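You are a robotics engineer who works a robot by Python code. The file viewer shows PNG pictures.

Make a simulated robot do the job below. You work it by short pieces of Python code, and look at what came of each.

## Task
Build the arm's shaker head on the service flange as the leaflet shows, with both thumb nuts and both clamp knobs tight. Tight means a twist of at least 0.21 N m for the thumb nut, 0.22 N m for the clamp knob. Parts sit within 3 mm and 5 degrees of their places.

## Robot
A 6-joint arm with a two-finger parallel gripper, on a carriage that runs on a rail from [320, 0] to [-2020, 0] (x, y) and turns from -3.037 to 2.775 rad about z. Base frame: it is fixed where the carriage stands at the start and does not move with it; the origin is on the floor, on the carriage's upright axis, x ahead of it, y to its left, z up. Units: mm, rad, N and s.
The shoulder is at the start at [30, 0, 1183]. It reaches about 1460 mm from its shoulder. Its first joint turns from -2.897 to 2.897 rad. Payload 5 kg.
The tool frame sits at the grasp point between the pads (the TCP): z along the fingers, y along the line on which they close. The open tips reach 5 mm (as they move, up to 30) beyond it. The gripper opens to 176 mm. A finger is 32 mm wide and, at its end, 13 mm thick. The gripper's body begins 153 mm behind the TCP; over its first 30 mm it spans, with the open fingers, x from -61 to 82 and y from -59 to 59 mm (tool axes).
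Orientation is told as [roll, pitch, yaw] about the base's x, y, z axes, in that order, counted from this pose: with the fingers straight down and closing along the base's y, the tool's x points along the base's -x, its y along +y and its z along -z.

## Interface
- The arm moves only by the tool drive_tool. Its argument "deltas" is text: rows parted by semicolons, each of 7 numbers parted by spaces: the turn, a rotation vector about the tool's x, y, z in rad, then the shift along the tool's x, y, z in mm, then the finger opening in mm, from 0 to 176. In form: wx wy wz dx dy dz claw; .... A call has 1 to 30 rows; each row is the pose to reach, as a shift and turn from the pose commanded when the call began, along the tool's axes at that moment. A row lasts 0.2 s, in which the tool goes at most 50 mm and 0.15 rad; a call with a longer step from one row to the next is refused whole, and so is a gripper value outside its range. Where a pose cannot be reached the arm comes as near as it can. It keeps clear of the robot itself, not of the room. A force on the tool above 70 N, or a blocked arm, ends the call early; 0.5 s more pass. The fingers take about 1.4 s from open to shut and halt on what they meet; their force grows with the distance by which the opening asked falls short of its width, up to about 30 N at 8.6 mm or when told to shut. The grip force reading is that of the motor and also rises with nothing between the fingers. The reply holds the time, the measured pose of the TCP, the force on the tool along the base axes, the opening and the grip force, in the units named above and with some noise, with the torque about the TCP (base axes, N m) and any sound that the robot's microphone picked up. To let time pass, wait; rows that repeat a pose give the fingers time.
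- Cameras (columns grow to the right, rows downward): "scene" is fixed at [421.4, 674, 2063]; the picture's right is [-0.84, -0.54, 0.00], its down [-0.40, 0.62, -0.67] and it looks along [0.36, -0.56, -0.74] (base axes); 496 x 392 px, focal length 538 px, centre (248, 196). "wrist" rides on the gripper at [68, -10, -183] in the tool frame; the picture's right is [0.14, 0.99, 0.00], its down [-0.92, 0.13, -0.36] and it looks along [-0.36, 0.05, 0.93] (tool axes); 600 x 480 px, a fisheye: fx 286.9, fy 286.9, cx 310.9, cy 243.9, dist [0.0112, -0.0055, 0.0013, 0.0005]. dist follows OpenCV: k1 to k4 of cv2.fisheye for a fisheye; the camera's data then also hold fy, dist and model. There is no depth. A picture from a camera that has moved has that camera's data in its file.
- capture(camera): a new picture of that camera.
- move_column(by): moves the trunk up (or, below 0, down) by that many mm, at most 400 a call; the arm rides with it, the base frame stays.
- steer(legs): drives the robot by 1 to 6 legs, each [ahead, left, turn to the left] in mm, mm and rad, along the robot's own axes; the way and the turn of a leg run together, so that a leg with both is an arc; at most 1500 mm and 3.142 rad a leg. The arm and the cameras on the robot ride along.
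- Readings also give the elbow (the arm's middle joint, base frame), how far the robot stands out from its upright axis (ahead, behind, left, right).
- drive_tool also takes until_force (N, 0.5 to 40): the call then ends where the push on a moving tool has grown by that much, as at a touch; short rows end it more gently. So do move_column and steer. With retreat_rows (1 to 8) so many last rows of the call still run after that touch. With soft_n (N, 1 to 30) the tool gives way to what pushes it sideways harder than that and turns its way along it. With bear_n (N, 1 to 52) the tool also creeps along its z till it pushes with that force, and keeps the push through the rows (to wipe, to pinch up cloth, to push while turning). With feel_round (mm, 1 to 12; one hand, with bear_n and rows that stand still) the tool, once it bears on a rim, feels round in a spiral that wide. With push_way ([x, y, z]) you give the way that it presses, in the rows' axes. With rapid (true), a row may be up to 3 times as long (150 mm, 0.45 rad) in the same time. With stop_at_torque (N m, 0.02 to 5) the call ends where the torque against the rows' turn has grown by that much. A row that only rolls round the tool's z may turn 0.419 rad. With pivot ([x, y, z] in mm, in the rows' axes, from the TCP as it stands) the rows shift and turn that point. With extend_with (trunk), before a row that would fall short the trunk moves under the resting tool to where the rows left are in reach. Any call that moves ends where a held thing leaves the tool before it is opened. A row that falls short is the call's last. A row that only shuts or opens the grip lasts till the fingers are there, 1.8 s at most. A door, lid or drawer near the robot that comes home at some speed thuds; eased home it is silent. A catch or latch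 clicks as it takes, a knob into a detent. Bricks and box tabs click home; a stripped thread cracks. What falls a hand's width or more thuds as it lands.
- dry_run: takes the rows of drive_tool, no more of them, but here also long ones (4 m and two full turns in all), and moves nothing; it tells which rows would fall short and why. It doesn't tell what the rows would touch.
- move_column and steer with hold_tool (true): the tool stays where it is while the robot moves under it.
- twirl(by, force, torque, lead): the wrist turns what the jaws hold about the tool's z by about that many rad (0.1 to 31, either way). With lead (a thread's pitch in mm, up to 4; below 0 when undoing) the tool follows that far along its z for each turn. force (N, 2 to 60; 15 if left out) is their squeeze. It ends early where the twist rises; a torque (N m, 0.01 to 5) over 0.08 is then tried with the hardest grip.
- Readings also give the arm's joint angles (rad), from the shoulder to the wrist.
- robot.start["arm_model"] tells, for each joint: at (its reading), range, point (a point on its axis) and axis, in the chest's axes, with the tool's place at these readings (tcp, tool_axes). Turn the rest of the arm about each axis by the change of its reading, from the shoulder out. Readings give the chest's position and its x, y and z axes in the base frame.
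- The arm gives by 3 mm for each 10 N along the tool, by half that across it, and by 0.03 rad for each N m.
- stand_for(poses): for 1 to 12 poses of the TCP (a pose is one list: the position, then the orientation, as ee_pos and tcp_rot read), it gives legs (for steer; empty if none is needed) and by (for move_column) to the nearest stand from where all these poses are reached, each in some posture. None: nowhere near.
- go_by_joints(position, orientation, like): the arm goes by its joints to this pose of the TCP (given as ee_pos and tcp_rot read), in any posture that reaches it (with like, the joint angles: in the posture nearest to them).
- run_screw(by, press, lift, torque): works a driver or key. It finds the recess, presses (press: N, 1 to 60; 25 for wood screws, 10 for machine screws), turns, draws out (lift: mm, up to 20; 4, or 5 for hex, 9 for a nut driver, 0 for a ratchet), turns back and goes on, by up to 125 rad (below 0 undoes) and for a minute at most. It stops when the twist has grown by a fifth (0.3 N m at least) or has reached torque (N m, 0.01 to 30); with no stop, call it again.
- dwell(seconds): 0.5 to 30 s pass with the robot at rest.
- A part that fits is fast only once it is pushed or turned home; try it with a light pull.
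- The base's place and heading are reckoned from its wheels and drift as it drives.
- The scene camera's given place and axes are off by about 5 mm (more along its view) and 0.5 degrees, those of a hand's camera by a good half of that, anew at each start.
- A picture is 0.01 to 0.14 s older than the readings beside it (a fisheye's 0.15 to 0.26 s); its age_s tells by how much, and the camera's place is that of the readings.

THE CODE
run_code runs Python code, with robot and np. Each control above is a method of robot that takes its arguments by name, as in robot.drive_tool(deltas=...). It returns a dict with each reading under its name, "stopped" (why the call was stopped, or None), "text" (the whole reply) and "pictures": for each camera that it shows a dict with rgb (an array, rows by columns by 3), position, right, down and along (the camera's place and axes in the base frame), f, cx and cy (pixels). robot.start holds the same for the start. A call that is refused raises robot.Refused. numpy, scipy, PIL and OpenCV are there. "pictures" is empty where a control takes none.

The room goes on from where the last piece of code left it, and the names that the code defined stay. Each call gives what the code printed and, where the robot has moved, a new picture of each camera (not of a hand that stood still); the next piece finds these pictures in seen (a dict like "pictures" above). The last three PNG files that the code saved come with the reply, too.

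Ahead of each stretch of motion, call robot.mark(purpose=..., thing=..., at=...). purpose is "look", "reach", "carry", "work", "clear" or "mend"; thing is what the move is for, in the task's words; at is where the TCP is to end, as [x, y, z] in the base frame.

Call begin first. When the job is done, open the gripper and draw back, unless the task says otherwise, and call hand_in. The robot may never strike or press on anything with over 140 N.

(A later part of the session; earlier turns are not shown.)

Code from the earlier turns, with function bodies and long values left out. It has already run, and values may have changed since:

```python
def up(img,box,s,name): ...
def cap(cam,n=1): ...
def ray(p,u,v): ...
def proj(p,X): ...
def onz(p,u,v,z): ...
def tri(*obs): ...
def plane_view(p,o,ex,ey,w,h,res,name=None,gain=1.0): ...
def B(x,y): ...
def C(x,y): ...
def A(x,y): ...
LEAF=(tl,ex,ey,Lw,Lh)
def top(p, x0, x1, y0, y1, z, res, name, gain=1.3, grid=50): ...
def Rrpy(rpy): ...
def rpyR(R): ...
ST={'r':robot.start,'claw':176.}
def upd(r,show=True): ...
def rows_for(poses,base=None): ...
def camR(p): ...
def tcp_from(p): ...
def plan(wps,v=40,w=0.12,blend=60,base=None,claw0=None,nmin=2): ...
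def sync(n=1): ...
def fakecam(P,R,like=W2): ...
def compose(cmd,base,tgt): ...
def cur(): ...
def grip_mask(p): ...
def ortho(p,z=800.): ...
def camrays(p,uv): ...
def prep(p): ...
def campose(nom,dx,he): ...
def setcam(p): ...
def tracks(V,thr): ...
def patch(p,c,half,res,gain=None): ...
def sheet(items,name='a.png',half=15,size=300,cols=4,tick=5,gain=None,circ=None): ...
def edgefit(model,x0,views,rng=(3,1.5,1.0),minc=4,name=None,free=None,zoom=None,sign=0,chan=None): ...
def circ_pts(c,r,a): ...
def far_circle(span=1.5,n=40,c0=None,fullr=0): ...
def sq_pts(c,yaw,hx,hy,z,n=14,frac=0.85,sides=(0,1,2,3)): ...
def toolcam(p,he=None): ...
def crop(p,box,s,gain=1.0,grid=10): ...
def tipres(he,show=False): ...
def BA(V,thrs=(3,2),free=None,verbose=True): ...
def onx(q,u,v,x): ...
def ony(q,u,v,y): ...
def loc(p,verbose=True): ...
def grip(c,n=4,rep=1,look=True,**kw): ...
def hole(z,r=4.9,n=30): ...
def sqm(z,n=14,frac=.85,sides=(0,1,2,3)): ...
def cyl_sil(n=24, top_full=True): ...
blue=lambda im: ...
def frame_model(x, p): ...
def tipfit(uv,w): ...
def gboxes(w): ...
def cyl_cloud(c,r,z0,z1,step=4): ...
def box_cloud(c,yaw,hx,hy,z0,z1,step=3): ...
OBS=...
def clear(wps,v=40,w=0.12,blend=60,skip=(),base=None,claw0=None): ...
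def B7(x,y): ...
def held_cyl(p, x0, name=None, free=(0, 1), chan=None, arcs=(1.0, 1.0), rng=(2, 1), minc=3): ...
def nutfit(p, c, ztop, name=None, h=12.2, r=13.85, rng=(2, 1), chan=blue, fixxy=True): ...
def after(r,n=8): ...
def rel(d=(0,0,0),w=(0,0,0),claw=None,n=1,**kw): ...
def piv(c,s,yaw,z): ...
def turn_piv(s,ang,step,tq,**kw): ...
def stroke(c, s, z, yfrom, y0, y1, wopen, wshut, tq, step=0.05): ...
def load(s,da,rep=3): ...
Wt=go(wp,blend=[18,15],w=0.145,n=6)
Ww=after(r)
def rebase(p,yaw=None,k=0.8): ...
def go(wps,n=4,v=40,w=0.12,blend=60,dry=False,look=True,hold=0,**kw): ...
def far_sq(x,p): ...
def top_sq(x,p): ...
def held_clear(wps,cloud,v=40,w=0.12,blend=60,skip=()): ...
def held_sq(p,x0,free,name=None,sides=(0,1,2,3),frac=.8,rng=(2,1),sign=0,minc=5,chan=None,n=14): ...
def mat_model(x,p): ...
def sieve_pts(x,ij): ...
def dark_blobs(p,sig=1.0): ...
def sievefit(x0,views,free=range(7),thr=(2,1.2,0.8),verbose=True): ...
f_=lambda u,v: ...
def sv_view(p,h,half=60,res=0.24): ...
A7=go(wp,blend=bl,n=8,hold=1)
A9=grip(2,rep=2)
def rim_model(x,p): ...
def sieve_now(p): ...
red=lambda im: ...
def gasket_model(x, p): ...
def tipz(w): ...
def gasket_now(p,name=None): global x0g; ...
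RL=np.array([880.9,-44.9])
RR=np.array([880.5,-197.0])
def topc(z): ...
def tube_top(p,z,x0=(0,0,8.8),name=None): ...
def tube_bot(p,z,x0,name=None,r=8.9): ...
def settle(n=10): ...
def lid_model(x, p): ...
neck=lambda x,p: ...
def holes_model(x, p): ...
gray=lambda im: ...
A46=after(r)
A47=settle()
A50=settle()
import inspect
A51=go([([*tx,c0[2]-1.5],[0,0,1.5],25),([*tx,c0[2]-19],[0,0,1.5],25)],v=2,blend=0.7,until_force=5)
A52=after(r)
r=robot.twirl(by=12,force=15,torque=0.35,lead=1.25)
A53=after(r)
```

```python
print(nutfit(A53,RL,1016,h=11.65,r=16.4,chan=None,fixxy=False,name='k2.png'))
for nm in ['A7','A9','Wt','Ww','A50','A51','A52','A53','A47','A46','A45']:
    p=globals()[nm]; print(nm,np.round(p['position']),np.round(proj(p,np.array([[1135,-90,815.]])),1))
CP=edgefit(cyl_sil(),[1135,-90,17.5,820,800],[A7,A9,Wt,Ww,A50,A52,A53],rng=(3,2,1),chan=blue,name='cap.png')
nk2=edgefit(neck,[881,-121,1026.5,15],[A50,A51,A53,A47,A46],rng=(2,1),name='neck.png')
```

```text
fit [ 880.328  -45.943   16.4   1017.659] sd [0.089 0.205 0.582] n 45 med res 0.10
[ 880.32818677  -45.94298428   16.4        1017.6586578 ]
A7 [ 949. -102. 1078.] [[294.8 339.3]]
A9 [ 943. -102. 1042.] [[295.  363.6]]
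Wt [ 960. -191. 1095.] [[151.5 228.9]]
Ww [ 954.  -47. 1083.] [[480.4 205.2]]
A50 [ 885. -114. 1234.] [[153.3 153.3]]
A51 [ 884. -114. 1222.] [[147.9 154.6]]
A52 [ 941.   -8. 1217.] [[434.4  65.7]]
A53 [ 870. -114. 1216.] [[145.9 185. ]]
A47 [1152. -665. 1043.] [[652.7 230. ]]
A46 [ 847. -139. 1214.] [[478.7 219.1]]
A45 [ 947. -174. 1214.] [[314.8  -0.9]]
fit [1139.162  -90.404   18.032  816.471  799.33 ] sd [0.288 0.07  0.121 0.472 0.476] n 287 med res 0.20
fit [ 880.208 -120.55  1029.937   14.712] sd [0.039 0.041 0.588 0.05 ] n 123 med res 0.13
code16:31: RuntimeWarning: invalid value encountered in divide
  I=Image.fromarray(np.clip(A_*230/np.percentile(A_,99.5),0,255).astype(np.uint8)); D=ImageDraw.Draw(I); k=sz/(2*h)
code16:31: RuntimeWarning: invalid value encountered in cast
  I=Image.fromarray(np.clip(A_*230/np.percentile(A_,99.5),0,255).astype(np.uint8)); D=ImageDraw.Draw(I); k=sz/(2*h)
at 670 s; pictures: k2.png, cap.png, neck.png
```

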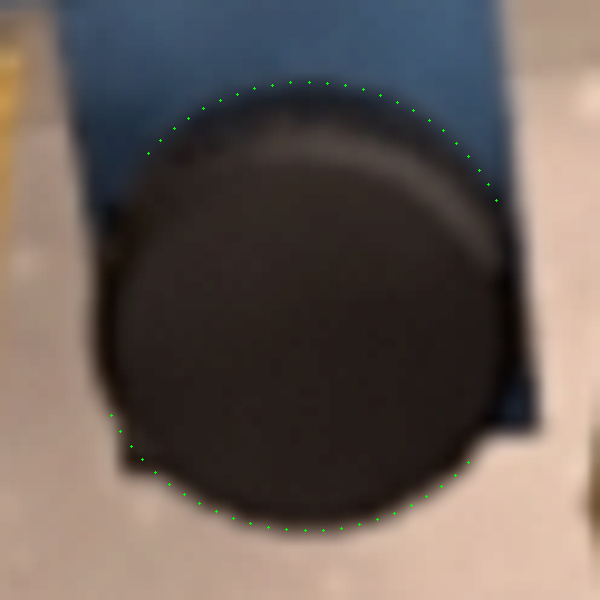

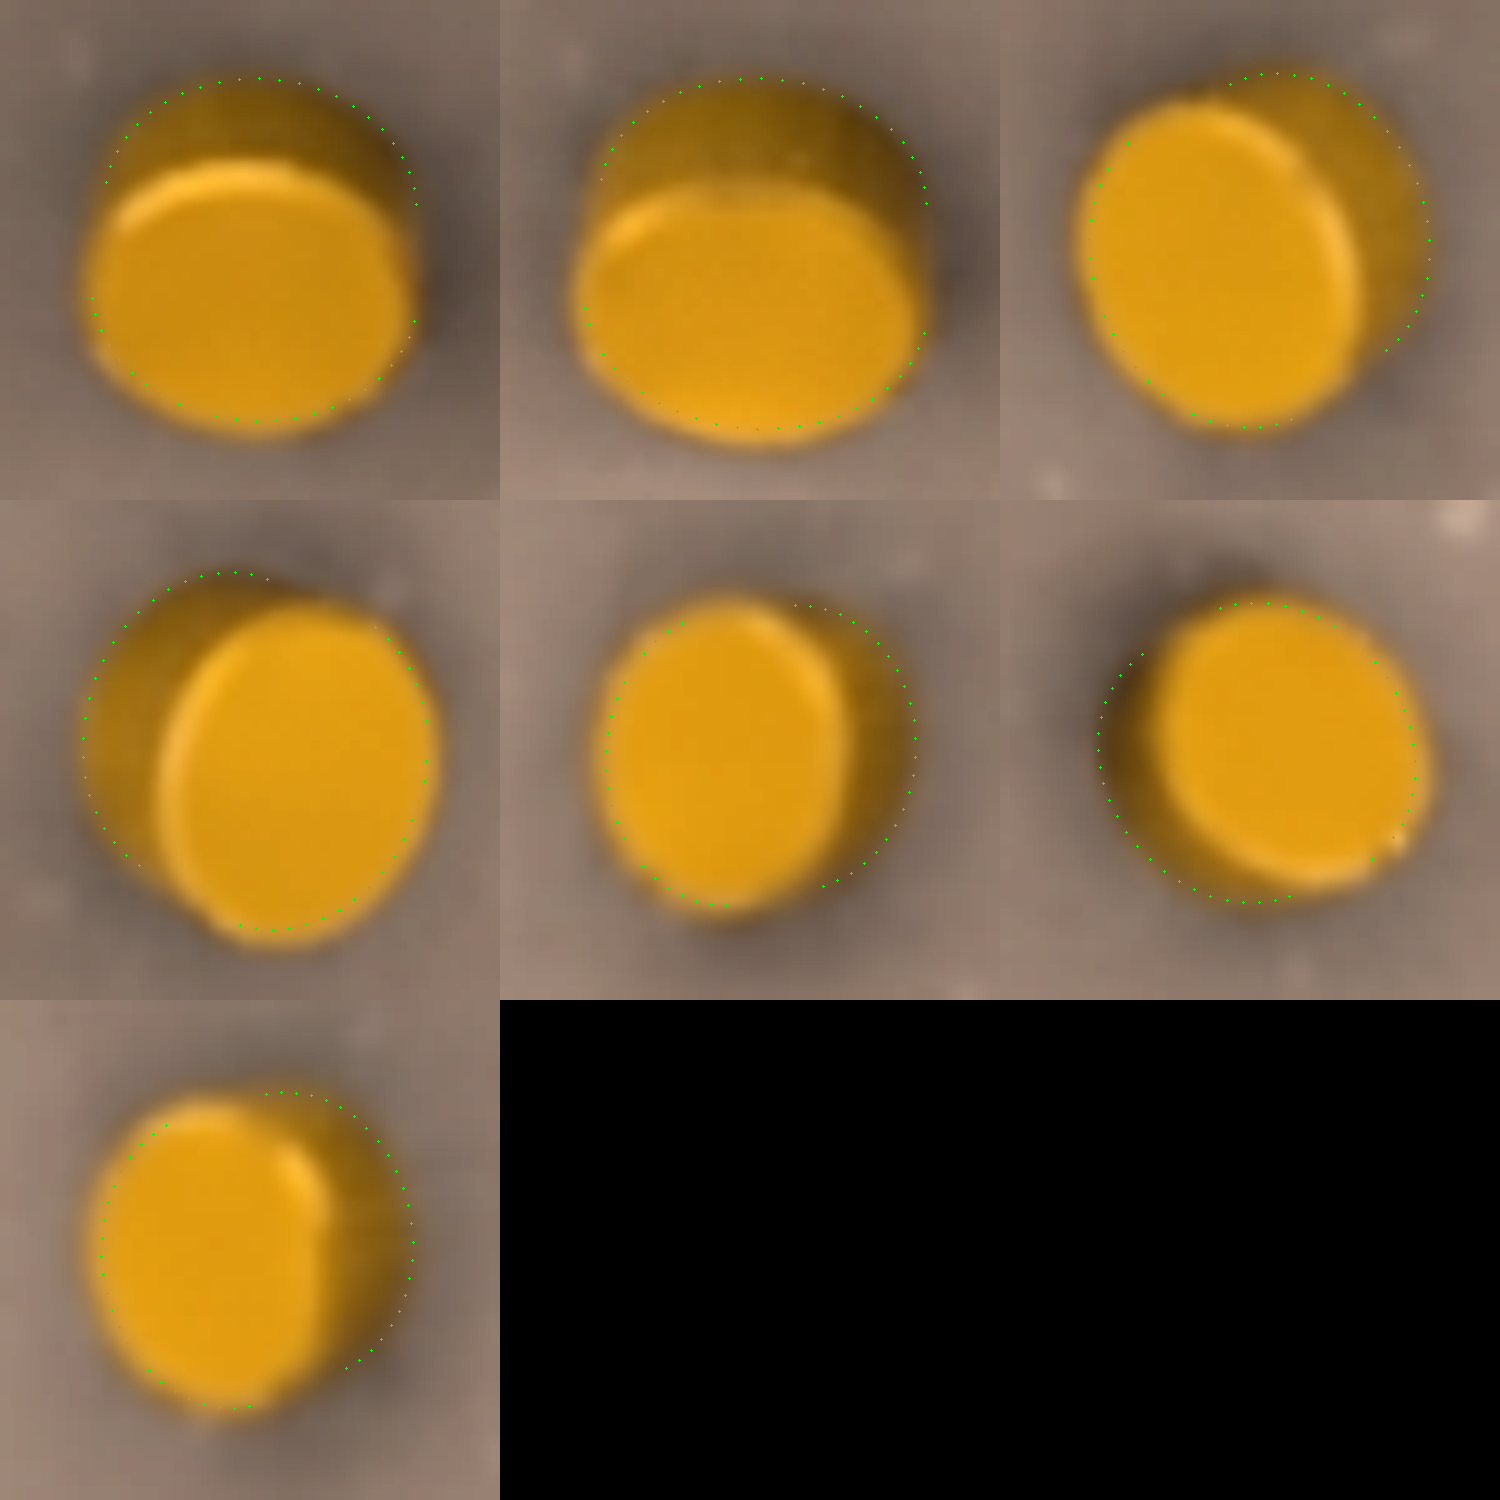

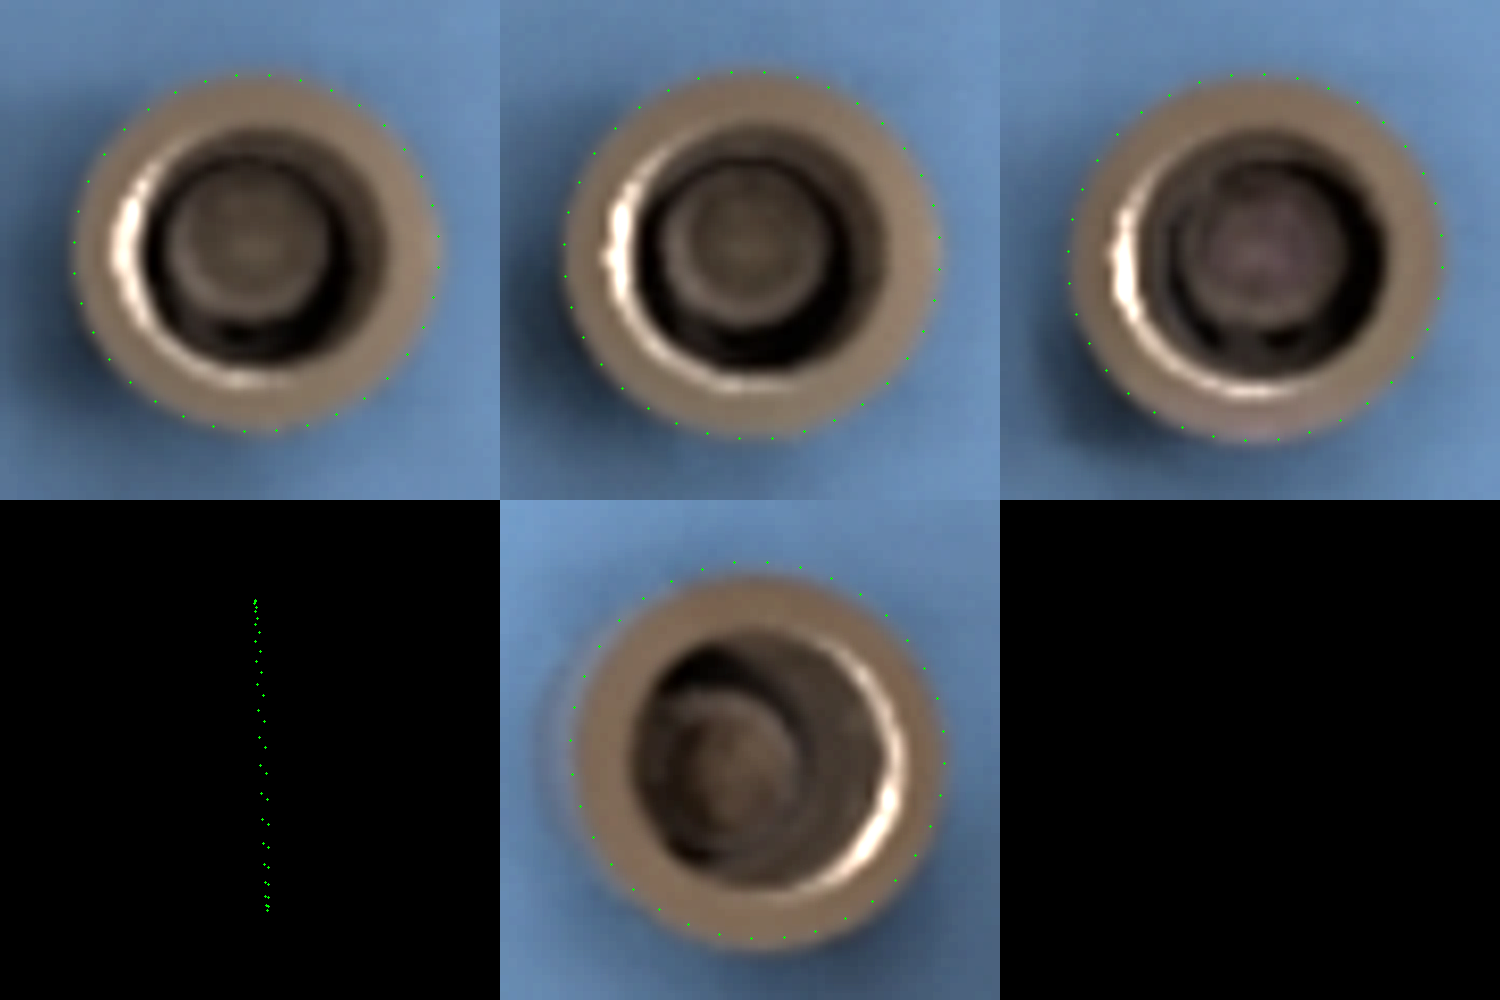

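```python
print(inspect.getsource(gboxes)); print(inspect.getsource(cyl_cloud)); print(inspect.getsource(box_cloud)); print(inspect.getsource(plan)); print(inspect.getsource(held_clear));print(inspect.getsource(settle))
print('LEAF',LEAF if not isinstance(LEAF,np.ndarray) or LEAF.size<50 else LEAF.shape)
print(OBS['splash'].min(0),OBS['splash'].max(0))
print([ (w_,round(float(tipz(w_)),2)) for w_ in (25,30,36,40,45,50,55,60)])
crop(A51,(0,200,220,400),5,1.5).save('leaf.png')
crop(seen['scene'],(140,100,340,300),5,1.5).save('sc.png')
```

```text
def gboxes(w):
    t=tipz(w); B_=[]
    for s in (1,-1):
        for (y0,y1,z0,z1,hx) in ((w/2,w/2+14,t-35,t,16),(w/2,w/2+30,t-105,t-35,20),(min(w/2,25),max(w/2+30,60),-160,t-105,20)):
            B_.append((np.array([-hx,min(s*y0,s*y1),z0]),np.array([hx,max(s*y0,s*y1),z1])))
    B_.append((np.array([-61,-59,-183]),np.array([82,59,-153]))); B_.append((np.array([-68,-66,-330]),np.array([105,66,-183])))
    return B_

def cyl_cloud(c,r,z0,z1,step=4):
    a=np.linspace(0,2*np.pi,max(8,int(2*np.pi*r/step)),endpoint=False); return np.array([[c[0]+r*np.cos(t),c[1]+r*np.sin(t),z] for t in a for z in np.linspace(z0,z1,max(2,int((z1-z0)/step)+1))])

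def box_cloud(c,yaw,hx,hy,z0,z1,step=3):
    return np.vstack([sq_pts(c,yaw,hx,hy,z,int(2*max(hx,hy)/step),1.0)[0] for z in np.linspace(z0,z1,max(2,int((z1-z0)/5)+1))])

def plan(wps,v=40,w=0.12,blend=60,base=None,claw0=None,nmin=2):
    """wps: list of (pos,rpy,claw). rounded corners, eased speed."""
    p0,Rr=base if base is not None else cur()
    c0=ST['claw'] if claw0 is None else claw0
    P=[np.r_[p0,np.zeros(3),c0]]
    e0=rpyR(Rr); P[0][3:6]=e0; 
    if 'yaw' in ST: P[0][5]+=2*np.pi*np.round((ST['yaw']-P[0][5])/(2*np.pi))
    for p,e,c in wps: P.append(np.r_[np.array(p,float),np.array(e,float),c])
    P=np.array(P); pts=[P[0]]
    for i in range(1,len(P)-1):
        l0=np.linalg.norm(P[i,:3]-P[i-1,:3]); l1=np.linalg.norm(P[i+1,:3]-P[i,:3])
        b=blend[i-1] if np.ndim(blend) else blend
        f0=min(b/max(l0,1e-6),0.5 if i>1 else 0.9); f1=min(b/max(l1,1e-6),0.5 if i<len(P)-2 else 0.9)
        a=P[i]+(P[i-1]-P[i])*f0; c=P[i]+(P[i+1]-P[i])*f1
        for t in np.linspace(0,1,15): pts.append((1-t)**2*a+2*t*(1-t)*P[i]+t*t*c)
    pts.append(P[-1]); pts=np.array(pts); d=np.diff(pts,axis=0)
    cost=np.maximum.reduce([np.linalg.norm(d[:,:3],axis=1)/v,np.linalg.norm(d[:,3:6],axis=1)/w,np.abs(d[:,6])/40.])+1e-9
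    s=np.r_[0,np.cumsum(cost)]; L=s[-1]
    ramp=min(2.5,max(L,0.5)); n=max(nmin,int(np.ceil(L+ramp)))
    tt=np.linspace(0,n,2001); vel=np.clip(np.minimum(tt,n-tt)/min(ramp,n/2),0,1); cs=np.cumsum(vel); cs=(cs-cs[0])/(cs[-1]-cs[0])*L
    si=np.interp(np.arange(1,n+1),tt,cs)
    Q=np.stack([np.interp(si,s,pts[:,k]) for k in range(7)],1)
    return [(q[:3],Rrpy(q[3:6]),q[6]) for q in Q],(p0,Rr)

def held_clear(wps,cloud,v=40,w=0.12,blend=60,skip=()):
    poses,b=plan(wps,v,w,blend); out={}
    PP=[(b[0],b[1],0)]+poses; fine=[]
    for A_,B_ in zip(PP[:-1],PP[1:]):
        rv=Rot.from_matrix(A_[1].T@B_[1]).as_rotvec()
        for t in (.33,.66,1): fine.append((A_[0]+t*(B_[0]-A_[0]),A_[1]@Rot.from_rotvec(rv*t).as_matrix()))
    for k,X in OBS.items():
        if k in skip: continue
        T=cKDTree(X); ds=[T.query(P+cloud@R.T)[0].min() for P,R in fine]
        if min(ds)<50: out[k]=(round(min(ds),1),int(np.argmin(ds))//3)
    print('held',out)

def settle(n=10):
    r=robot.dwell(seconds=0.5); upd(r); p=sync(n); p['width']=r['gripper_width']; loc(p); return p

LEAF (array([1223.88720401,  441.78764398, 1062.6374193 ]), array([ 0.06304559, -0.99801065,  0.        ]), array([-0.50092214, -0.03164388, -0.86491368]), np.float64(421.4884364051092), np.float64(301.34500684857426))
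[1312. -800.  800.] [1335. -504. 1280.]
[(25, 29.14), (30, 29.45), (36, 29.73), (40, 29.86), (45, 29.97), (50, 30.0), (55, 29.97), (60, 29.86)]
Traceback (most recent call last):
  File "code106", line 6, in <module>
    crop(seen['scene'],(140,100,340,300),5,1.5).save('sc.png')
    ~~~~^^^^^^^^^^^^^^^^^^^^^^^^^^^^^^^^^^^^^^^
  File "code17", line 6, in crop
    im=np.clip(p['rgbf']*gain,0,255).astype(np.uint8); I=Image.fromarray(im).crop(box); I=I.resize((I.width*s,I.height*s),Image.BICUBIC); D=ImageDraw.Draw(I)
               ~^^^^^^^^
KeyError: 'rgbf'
at 670 s; pictures: leaf.png
```

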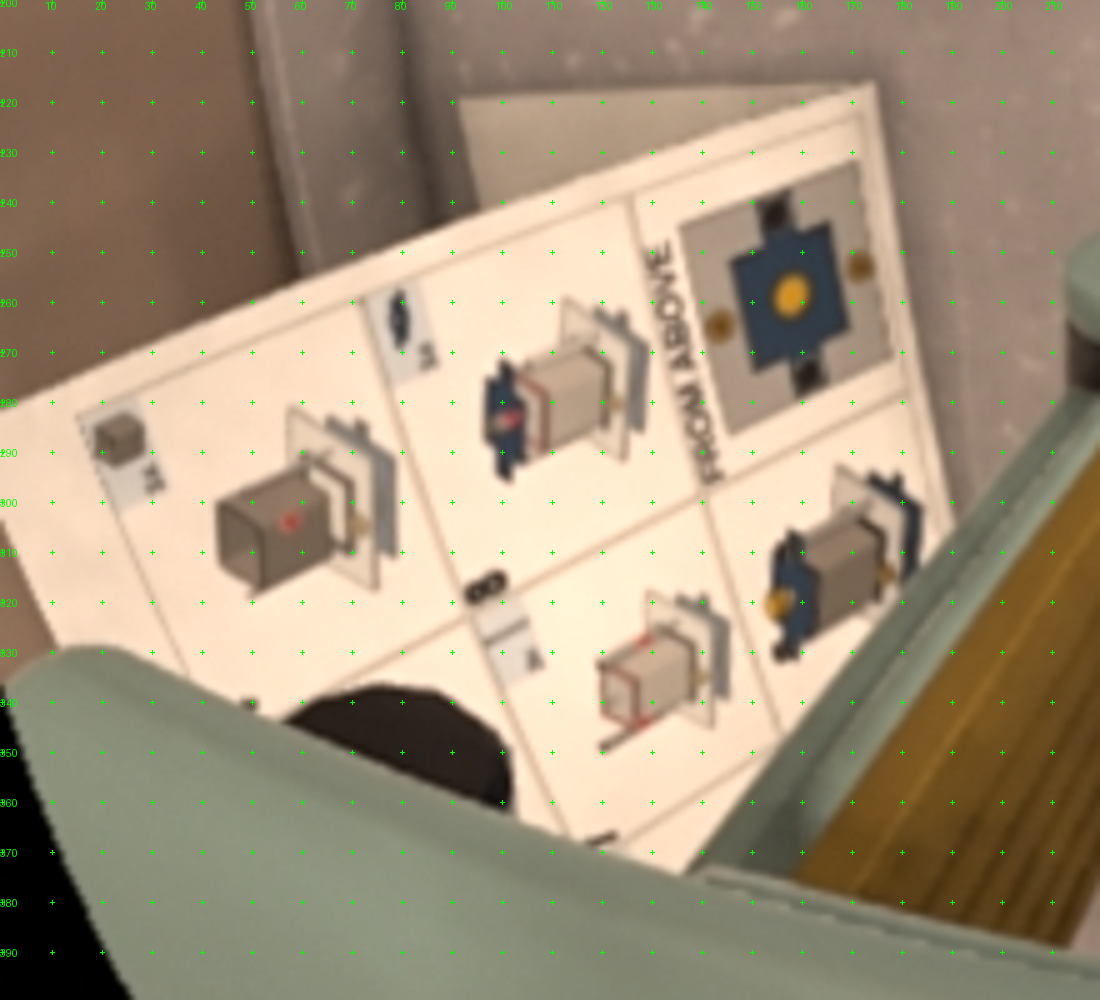

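```python
tl_,ex_,ey_,lw_,lh_=LEAF
OBS['leaf']=np.array([tl_+ex_*a+ey_*b for a in np.linspace(0,lw_,60) for b in np.linspace(0,lh_,45)])
OBS['wall']=np.array([[x_,y_,z_] for x_,zz in ((1290,(800,850,900)),(1320,np.arange(900,1400,20))) for z_ in zz for y_ in np.arange(-400,300,15)])
OBS['knobL']=cyl_cloud([880.5,-45.5],17,998,1018)
OBS['cap']=cyl_cloud(CP[:2],18.3,799.5,818)
rebase(A53); ST['claw']=50
yC=1.31
zc_=804.0+29.7
wpC=[([880.2,-45.7,1085],[0,0,yC],52),([CP[0]-5,CP[1],1040],[0,0,yC],56),([CP[0],CP[1],900],[0,0,yC],56),([CP[0],CP[1],zc_],[0,0,yC],56)]
clear(wpC,blend=[30,110,40])
go(wpC,blend=[30,110,40],dry=True)
ps,_=plan(wpC,40,0.12,[30,110,40]); print(np.round([q[0] for q in ps],0))
```

```text
15 rows {'rodL': (np.float64(21.0), 'row', 0, 'box', 3), 'can': (np.float64(14.7), 'row', 0, 'box', 3), 'cap': (np.float64(9.7), 'row', 14, 'box', 0), 'spL': (np.float64(21.0), 'row', 0, 'box', 3), 'lid': (np.float64(7.0), 'row', 0, 'box', 3), 'neck': (np.float64(40.4), 'row', 0, 'box', 4), 'leaf': (np.float64(59.0), 'row', 14, 'box', 7), 'knobL': (np.float64(7.7), 'row', 0, 'box', 3)}
15 every row is in reach
[[ 880.  -46. 1040.]
 [ 881.  -46. 1063.]
 [ 908.  -51. 1080.]
 [ 945.  -57. 1073.]
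 [ 983.  -64. 1067.]
 [1020.  -70. 1060.]
 [1057.  -77. 1052.]
 [1093.  -83. 1038.]
 [1122.  -88. 1013.]
 [1136.  -90.  978.]
 [1138.  -90.  940.]
 [1139.  -90.  901.]
 [1139.  -90.  864.]
 [1139.  -90.  841.]
 [1139.  -90.  834.]]
at 670 s; pictures: scene, wrist
```

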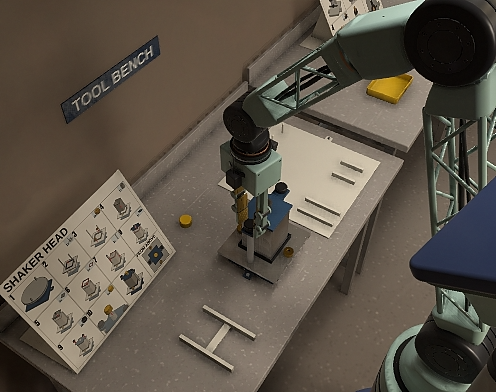

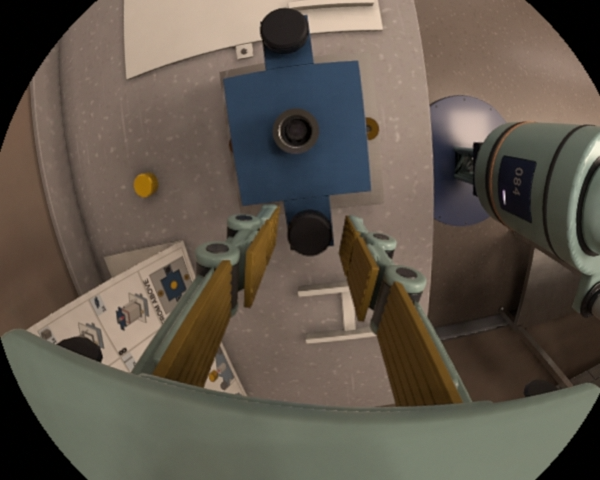

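```python
wpC[-1]=([CP[0],CP[1],835.0],[0,0,yC],56)
robot.mark(purpose='reach',thing='yellow cap',at=[float(CP[0]),float(CP[1]),835.0])
A54=go(wpC,blend=[30,110,40],n=8)
cp2=edgefit(cyl_sil(),CP,[A54],rng=(3,2,1),chan=blue,name='cap.png',free=[0,1])
print('cap in tool',A54['R'].T@(np.r_[cp2[:2],808]-A54['P']))
```

```text
pos [1139.7, -89.9, 837.0] rot [-0.001, -0.002, 1.307] F [0.9, 0.3, -0.7] T [-0.01, -0.03, -0.01] w 56.0 gf 0.1 stopped None
    joint angles: [0.112, 0.74, 0.0, 1.733, 0.002, 0.667, -1.422] | joints allow a turn about the tool's z of: [4.363, -1.571]
    cam-tcp [1140.1  -90.4  836.2] [-2.0000e-04 -1.3000e-03  1.3088e+00]
 view 90 n 153 med 0.14 dx [ 0.  -0.6  0.6  1.4  1.6 -1.5] P [1140.1  -91.   836.8] [ 0.0017 -0.0022  1.3073]
fit [1139.826  -90.387   18.032  816.471  799.33 ] sd [0.127 0.129] n 25 med res 0.25
cap in tool [-0.47643857  0.37651219 28.83071587]
at 673 s; pictures: scene, wrist, cap.png
```

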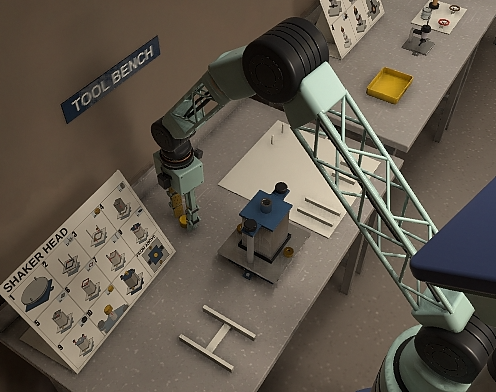

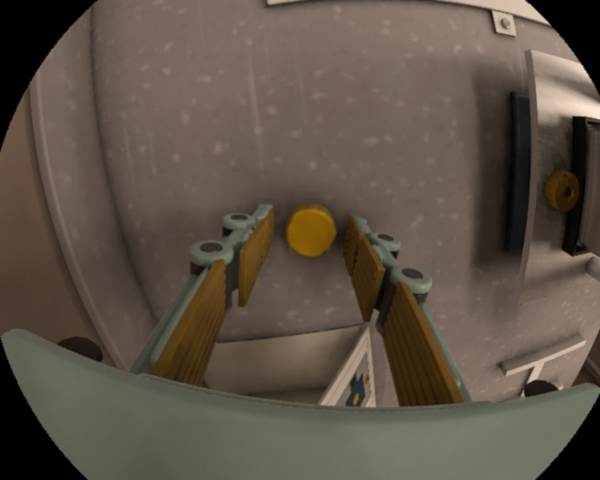

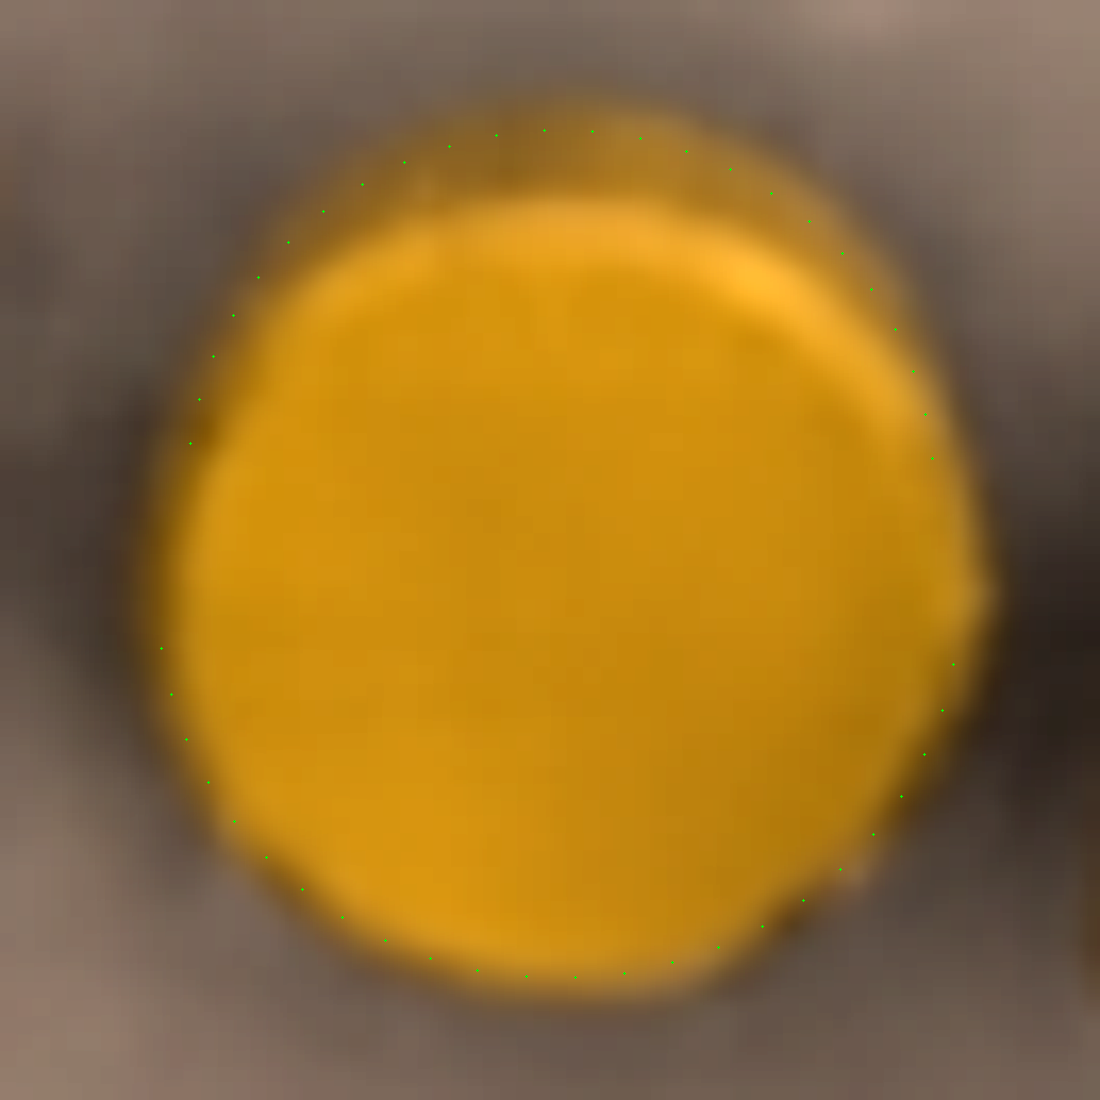

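```python
c0=ST['cmd'][0].copy()
go([([c0[0],c0[1]+0.3,c0[2]-3.0],[0,0,yC],46)],look=False,n=1)
A55=grip(26,n=8); loc(A55)
x=held_cyl(A55,[0,0,18.5,A55['P'][2]-817.5,A55['P'][2]-799.4],free=(0,1,2),chan=blue,name='cap.png',rng=(3,2,1))
```

```text
pos [1139.7, -88.9, 834.0] rot [-0.001, -0.002, 1.307] F [0.2, -0.2, 0.2] T [0.01, 0.01, -0.01] w 46.2 gf 0.1 stopped None
    joint angles: [0.112, 0.745, 0.0, 1.733, 0.003, 0.661, -1.422] | joints allow a turn about the tool's z of: [4.363, -1.571]
    cam-tcp [1140.1  -90.2  833.5] [-3.0000e-04  9.0000e-04  1.3086e+00]
pos [1139.7, -88.9, 834.0] rot [-0.001, -0.002, 1.307] F [-1.0, -0.3, 0.2] T [-0.02, 0.01, 0.02] w 37.3 gf 28.8 stopped None
    mean force: [-0.27, -0.02, 0.0] | joint angles: [0.112, 0.745, 0.0, 1.733, 0.003, 0.661, -1.422] | joints allow a turn about the tool's z of: [4.363, -1.571]
    cam-tcp [1140.1  -90.2  833.5] [-5.0000e-04  1.0000e-03  1.3086e+00]
 view 91 n 156 med 0.14 dx [ 0.1 -1.4 -0.5  3.3 -0.  -1. ] P [1140.2  -91.6  833. ] [ 3.0000e-04 -2.2000e-03  1.3076e+00]
fit [-0.722 -0.804 18.566 15.497 33.597] sd [0.089 0.164 0.075] n 33 med res 0.26
  bottom in base [1141.19  -91.06  799.4 ]
at 675 s; pictures: scene, wrist, cap.png
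```

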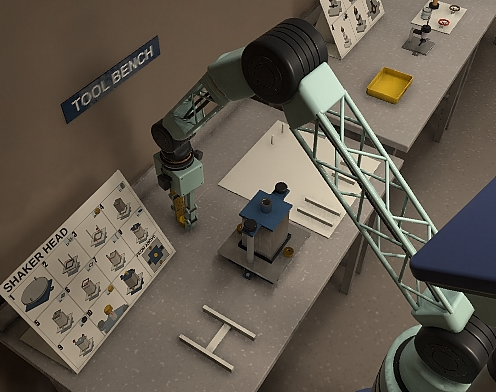

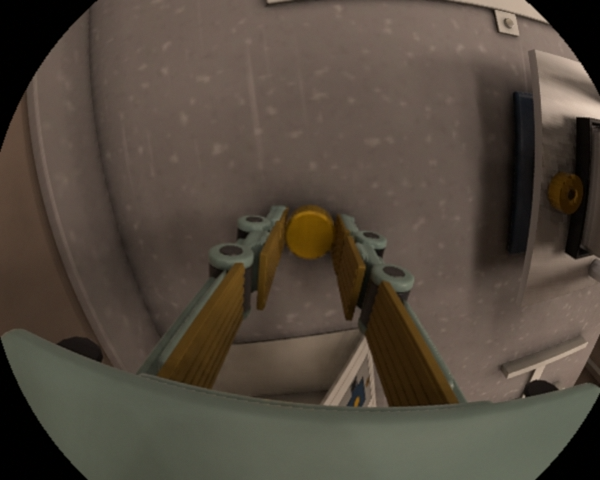

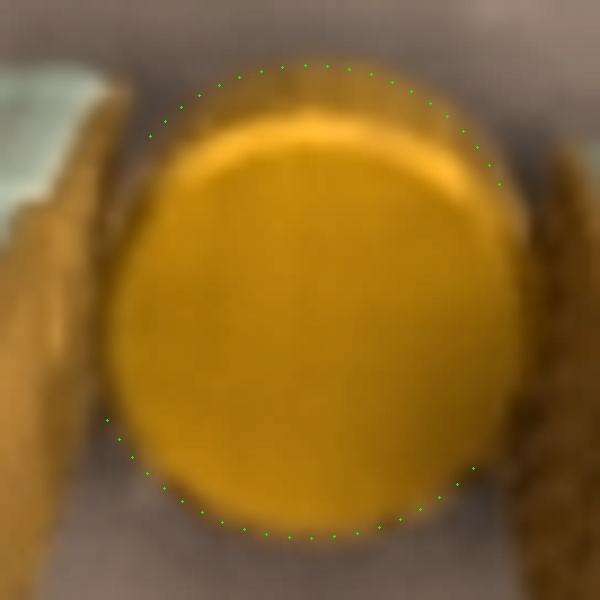

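```python
zcap=33.8
NKc=np.array([880.6,-120.8])
tN=NKc-(Rrpy([0,0,yC])@np.array([-0.6,-0.2,0]))[:2]
c0=ST['cmd'][0].copy()
wpN=[([c0[0],c0[1],1000],[0,0,yC],26),([1040,-102,1115],[0,0,yC],26),([*tN,1115],[0,0,yC],26),([*tN,1026.5+9+zcap],[0,0,yC],26)]
cloudC=np.array([[18.8*np.cos(t),18.8*np.sin(t),z_] for t in np.linspace(0,6.28,30) for z_ in (15,24,zcap)])
clear(wpN,blend=[120,70,28],skip=('cap',)); held_clear(wpN,cloudC,blend=[120,70,28],skip=('cap',))
ps,_=plan(wpN,40,0.12,[120,70,28]); print(np.round([q[0] for q in ps],0))
robot.mark(purpose='carry',thing='yellow cap',at=[float(tN[0]),float(tN[1]),1046.0])
go(wpN,blend=[120,70,28],look=False,n=1)
A56=settle()
x=held_cyl(A56,[-0.6,-0.2,18.5,15.5,zcap],free=(0,1,2),chan=blue,name='cap.png',rng=(2,1))
crop(A56,(240,150,380,290),8,1.6).save('c2.png')
```

```text
16 rows {'can': (np.float64(52.5), 'row', 15, 'box', 0), 'lid': (np.float64(42.1), 'row', 15, 'box', 0), 'neck': (np.float64(13.6), 'row', 15, 'box', 0), 'knobR': (np.float64(46.2), 'row', 15, 'box', 3), 'leaf': (np.float64(58.9), 'row', 0, 'box', 7), 'knobL': (np.float64(46.1), 'row', 15, 'box', 0)}
held {'lid': (np.float64(37.5), 15), 'neck': (np.float64(9.5), 15), 'knobR': (np.float64(44.1), 15), 'knobL': (np.float64(43.8), 15)}
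[[1139.  -90.  839.]
 [1139.  -90.  862.]
 [1139.  -90.  897.]
 [1136.  -90.  934.]
 [1130.  -91.  970.]
 [1120.  -92. 1006.]
 [1103.  -94. 1039.]
 [1080.  -97. 1068.]
 [1052. -101. 1092.]
 [1019. -105. 1108.]
 [ 983. -109. 1114.]
 [ 946. -113. 1115.]
 [ 910. -118. 1115.]
 [ 882. -121. 1099.]
 [ 880. -121. 1077.]
 [ 880. -121. 1069.]]
pos [880.6, -118.4, 1070.4] rot [0.0, -0.002, 1.307] F [0.5, -0.2, 0.2] T [-0.01, -0.03, 0.0] w 37.3 gf 29.9 stopped None
    joint angles: [0.218, 0.197, 0.0, 2.121, 0.002, 0.824, -1.529] | joints allow a turn about the tool's z of: [4.538, -1.396]
    cam-tcp [ 881.1 -120.8 1070.5] [-1.4000e-03 -6.0000e-04  1.3084e+00]
pos [880.5, -118.4, 1070.2] rot [-0.001, -0.002, 1.307] F [-0.4, -0.7, 0.4] T [0.0, -0.02, 0.01] w 37.3 gf 29.6 stopped None
    mean force: [-0.05, -0.12, 0.36] | joint angles: [0.218, 0.197, 0.0, 2.121, 0.002, 0.822, -1.531]
    cam-tcp [ 880.9 -120.8 1070.4] [-1.4000e-03 -1.1000e-03  1.3081e+00]
 view 92 n 223 med 0.12 dx [-0.7  0.6  0.6  1.3  1.7 -0. ] P [ 880.2 -120.3 1070.9] [ 5.000e-04 -1.900e-03  1.308e+00]
fit [-0.781 -0.158 17.72  15.5   33.8  ] sd [0.071 0.141 0.063] n 36 med res 0.13
  bottom in base [ 880.59 -119.47 1037.14]
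at 679 s; pictures: scene, wrist, cap.png, c2.png
```

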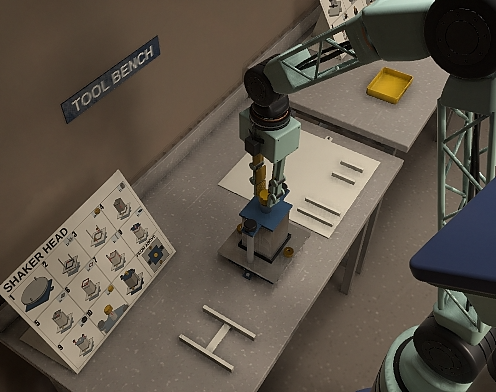

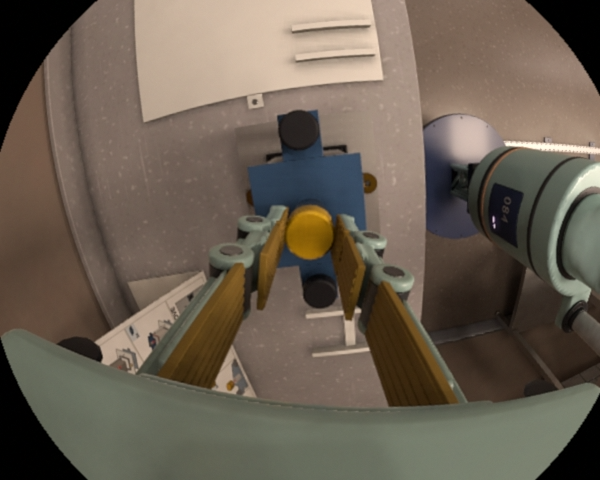

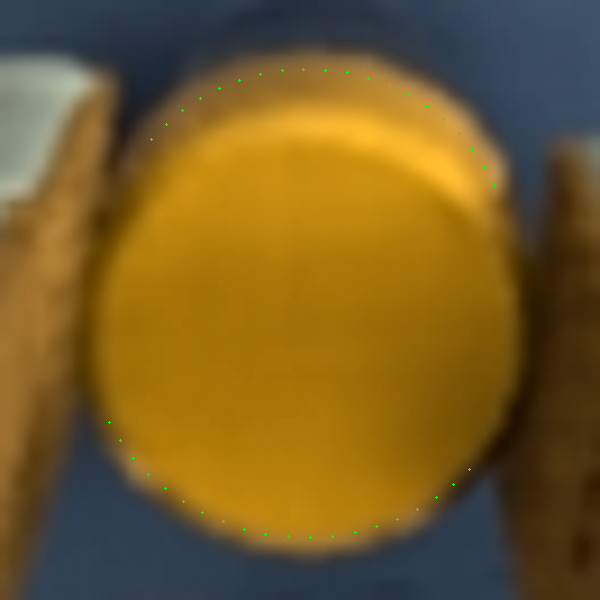

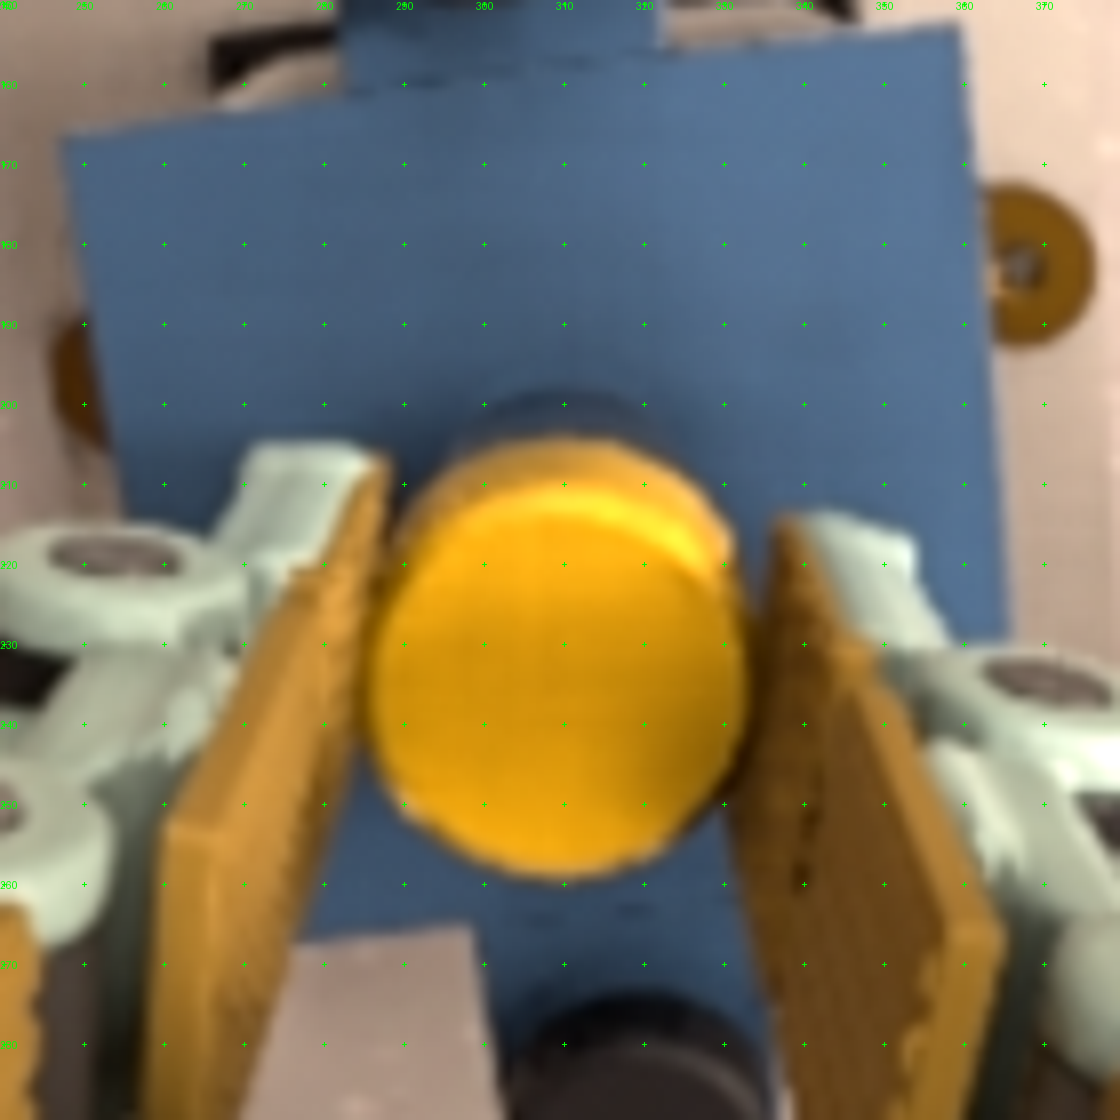

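```python
def kfit(p,c,name=None):
    def m(x,_):
        d=np.array(x[:2])-p['position'][:2]; a0=np.arctan2(d[1],d[0])
        A_,A2=circ_pts([x[0],x[1],x[3]],x[2],a0+np.linspace(-1.2,1.2,24)); B_,B2=circ_pts([x[0],x[1],x[3]-11.65],x[2],a0+np.pi+np.linspace(-1.2,1.2,24))
        return np.vstack([A_,B_]),np.vstack([A2,B2])
    return edgefit(m,[c[0],c[1],16.4,1017.5],[p],rng=(2,1),free=[0,1],name=name,zoom=600,minc=3)
for p in (A53,A56):
    a=kfit(p,RR,'ka.png'); b=kfit(p,RL,'kb.png'); print('mid',(a+b)[:2]/2)
print(edgefit(neck,[880.5,-120.8,1026.5,15],[A53],rng=(2,1),free=[0,1,3]))
def foot(x,p):
    d=np.array(x[:2])-p['position'][:2]; a0=np.arctan2(d[1],d[0]); return circ_pts(x[:3],x[3],a0+np.pi+np.linspace(-.7,.7,20))
print(edgefit(foot,[880.5,-120.8,997.8,15],[A56],rng=(2,1),free=[0,1],minc=1.5,name='foot.png',zoom=600))
x=held_cyl(A56,[-0.6,-0.2,18.9,15.0,zcap],free=(0,1,2),chan=red if False else (lambda im: im[...,0]),rng=(2,1))
```

```text
fit [ 880.009 -196.131   16.4   1017.5  ] sd [0.086 0.06 ] n 43 med res 0.10
fit [ 880.313  -45.881   16.4   1017.5  ] sd [0.092 0.066] n 43 med res 0.15
mid [ 880.16122684 -121.00615256]
fit [ 880.031 -196.294   16.4   1017.5  ] sd [0.131 0.105] n 31 med res 0.26
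fit [ 880.28   -46.072   16.4   1017.5  ] sd [0.137 0.095] n 47 med res 0.18
mid [ 880.15575271 -121.18305773]
fit [ 880.314 -120.509 1026.5     14.948] sd [0.057 0.059 0.041] n 36 med res 0.09
[ 880.31356725 -120.50933499 1026.5          14.9479266 ]
fit [ 880.42  -120.292  997.8     15.   ] sd [0.251 0.136] n 20 med res 0.22
[ 880.41994588 -120.29199922  997.8          15.        ]
fit [-0.428 -0.094 18.932 15.    33.8  ] sd [0.066 0.108 0.057] n 35 med res 0.10
  bottom in base [ 880.44 -119.8  1037.14]
at 679 s; pictures: ka.png, kb.png, foot.png
```

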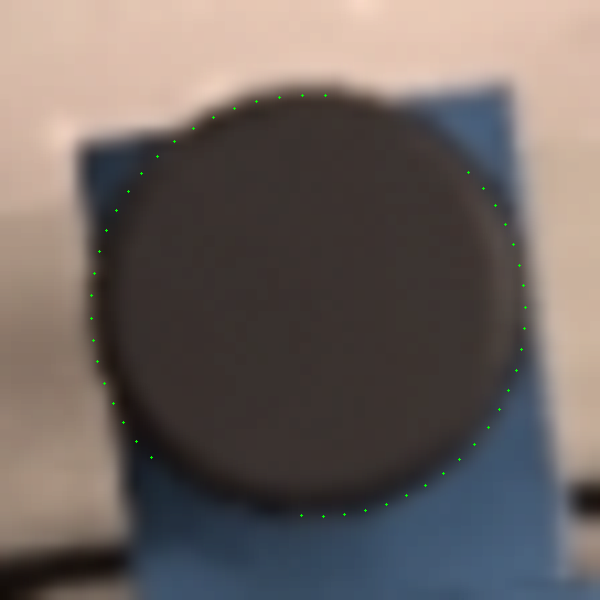

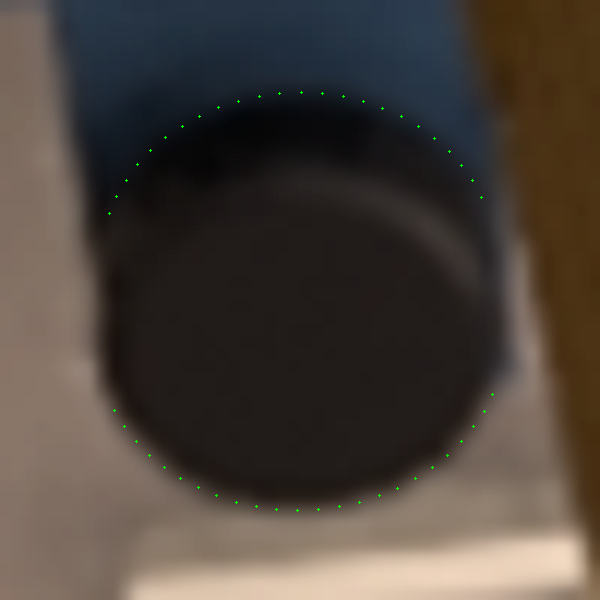

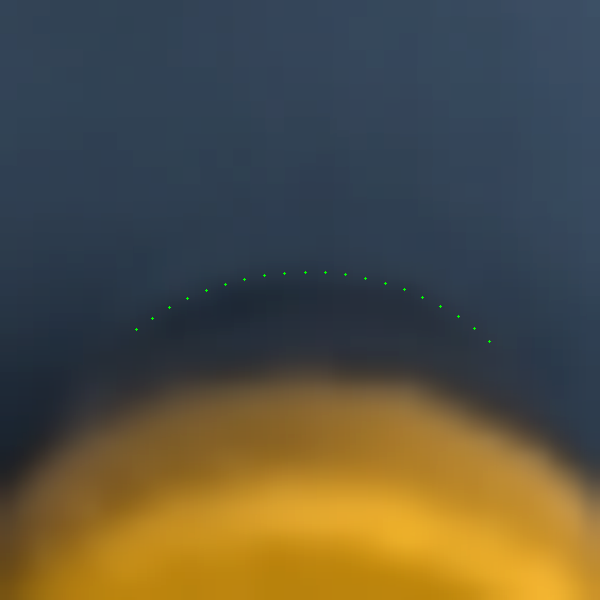

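```python
c0=ST['cmd'][0].copy(); tx=c0[:2]+np.array([-0.2,-1.0])
A57=go([([*tx,c0[2]-3],[0,0,yC],26),([*tx,c0[2]-33],[0,0,yC],26)],v=2.5,blend=1.2,until_force=6)
print(A57['P'],'cap bottom',A57['P'][2]-zcap)
x=held_cyl(A57,[-0.4,-0.1,18.9,15.0,zcap],free=(0,1,2),chan=(lambda im: im[...,0]),rng=(2,1))
```

```text
pos [879.5, -120.4, 1046.5] rot [0.0, -0.004, 1.307] F [-1.3, 2.4, 1.1] T [0.1, 0.07, 0.01] w 37.3 gf 29.3 stopped stopped in row 13: the force on the tool changed by as much as was asked; the commanded pose now lies on the row's line, as far along as the tool got
    joint angles: [0.223, 0.223, 0.0, 2.147, 0.005, 0.773, -1.536] | joints allow a turn about the tool's z of: [4.538, -1.396]
    cam-tcp [ 880.1 -121.6 1048.1] [ 7.0000e-04 -3.2000e-03  1.3084e+00]
    cmd now [ 880.1 -122.3 1047. ]
 view 93 n 227 med 0.10 dx [-0.1  0.1 -0.6 -1.1  0.4 -0.4] P [ 880.1 -121.6 1047.5] [ 8.000e-04 -2.000e-03  1.308e+00]
[ 880.05879743 -121.57914851 1047.49062563] cap bottom 1013.6906256336251
fit [-0.434 -0.044 18.893 15.    33.8  ] sd [0.075 0.111 0.063] n 36 med res 0.11
  bottom in base [ 880.21 -121.1  1013.69]
at 682 s; pictures: scene, wrist
```

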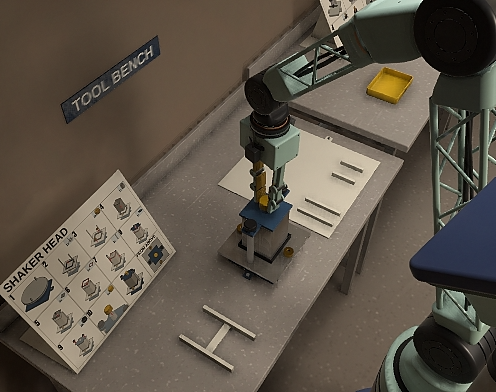

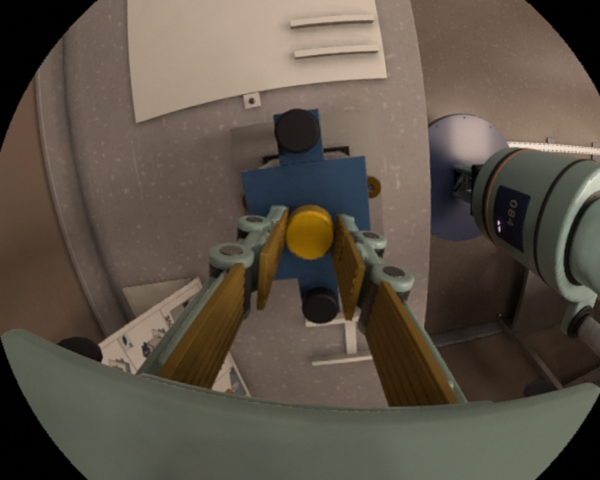

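```python
robot.mark(purpose='work',thing='yellow cap',at=[880.2,-121.0,1044.0])
r=robot.drive_tool(deltas='; '.join(['0 0 0 0 0 0 26']*6),bear_n=22,soft_n=2)
print(r['text'])
A58=after(r)
x=held_cyl(A58,[-0.4,-0.1,18.9,15.0,zcap],free=(0,1,2),chan=(lambda im: im[...,0]),rng=(2,1),name='cap.png')
```

```text
clock: 683.5
ee_pos: [879.2, -120.2, 1045.3]
tcp_rot: [0.0, 0.001, 1.306]
contact_force: [-0.8, -0.2, 19.4]
mean force: [-0.93, 1.9, 16.61]
torque: [0.05, 0.02, -0.06]
gripper_width: 37.3
grasp_force: 29.2
joint angles: [0.22, 0.225, 0.0, 2.152, 0.003, 0.763, -1.531]
elbow: [530.3, -42.8, 1686.7]
joints allow a turn about the tool's z of: [4.538, -1.396]
trunk travel left (down, up): [-30.0, 320.0]
robot x, y, heading: [317.5, 3.2, -0.003]
stands out: [631.0, 2567.0, 353.0, 247.0]
chest position: [316.1, 0.7, 1063.8]
chest axes: [[1.0, -0.0031, 0.0005], [0.0031, 1.0, -0.0001], [-0.0005, 0.0001, 1.0]]
heard: snap
pos [879.2, -120.2, 1045.3] rot [0.0, 0.001, 1.306] F [-0.8, -0.2, 19.4] T [0.05, 0.02, -0.06] w 37.3 gf 29.2 stopped None
    mean force: [-0.93, 1.9, 16.61] | joint angles: [0.22, 0.225, 0.0, 2.152, 0.003, 0.763, -1.531] | joints allow a turn about the tool's z of: [4.538, -1.396] | heard: snap
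    cam-tcp [ 880.1 -121.9 1044.4] [-1.6000e-03 -9.0000e-04  1.3039e+00]
 view 94 n 221 med 0.11 dx [-0.1  0.6  0.   2.6  0.5  1.3] P [ 880.  -121.3 1044.5] [-4.0000e-04 -3.3000e-03  1.3052e+00]
fit [-1.157 -0.044 19.096 15.    33.8  ] sd [0.072 0.125 0.063] n 34 med res 0.13
  bottom in base [ 880.37 -120.1  1010.67]
at 684 s; pictures: scene, wrist, cap.png
```

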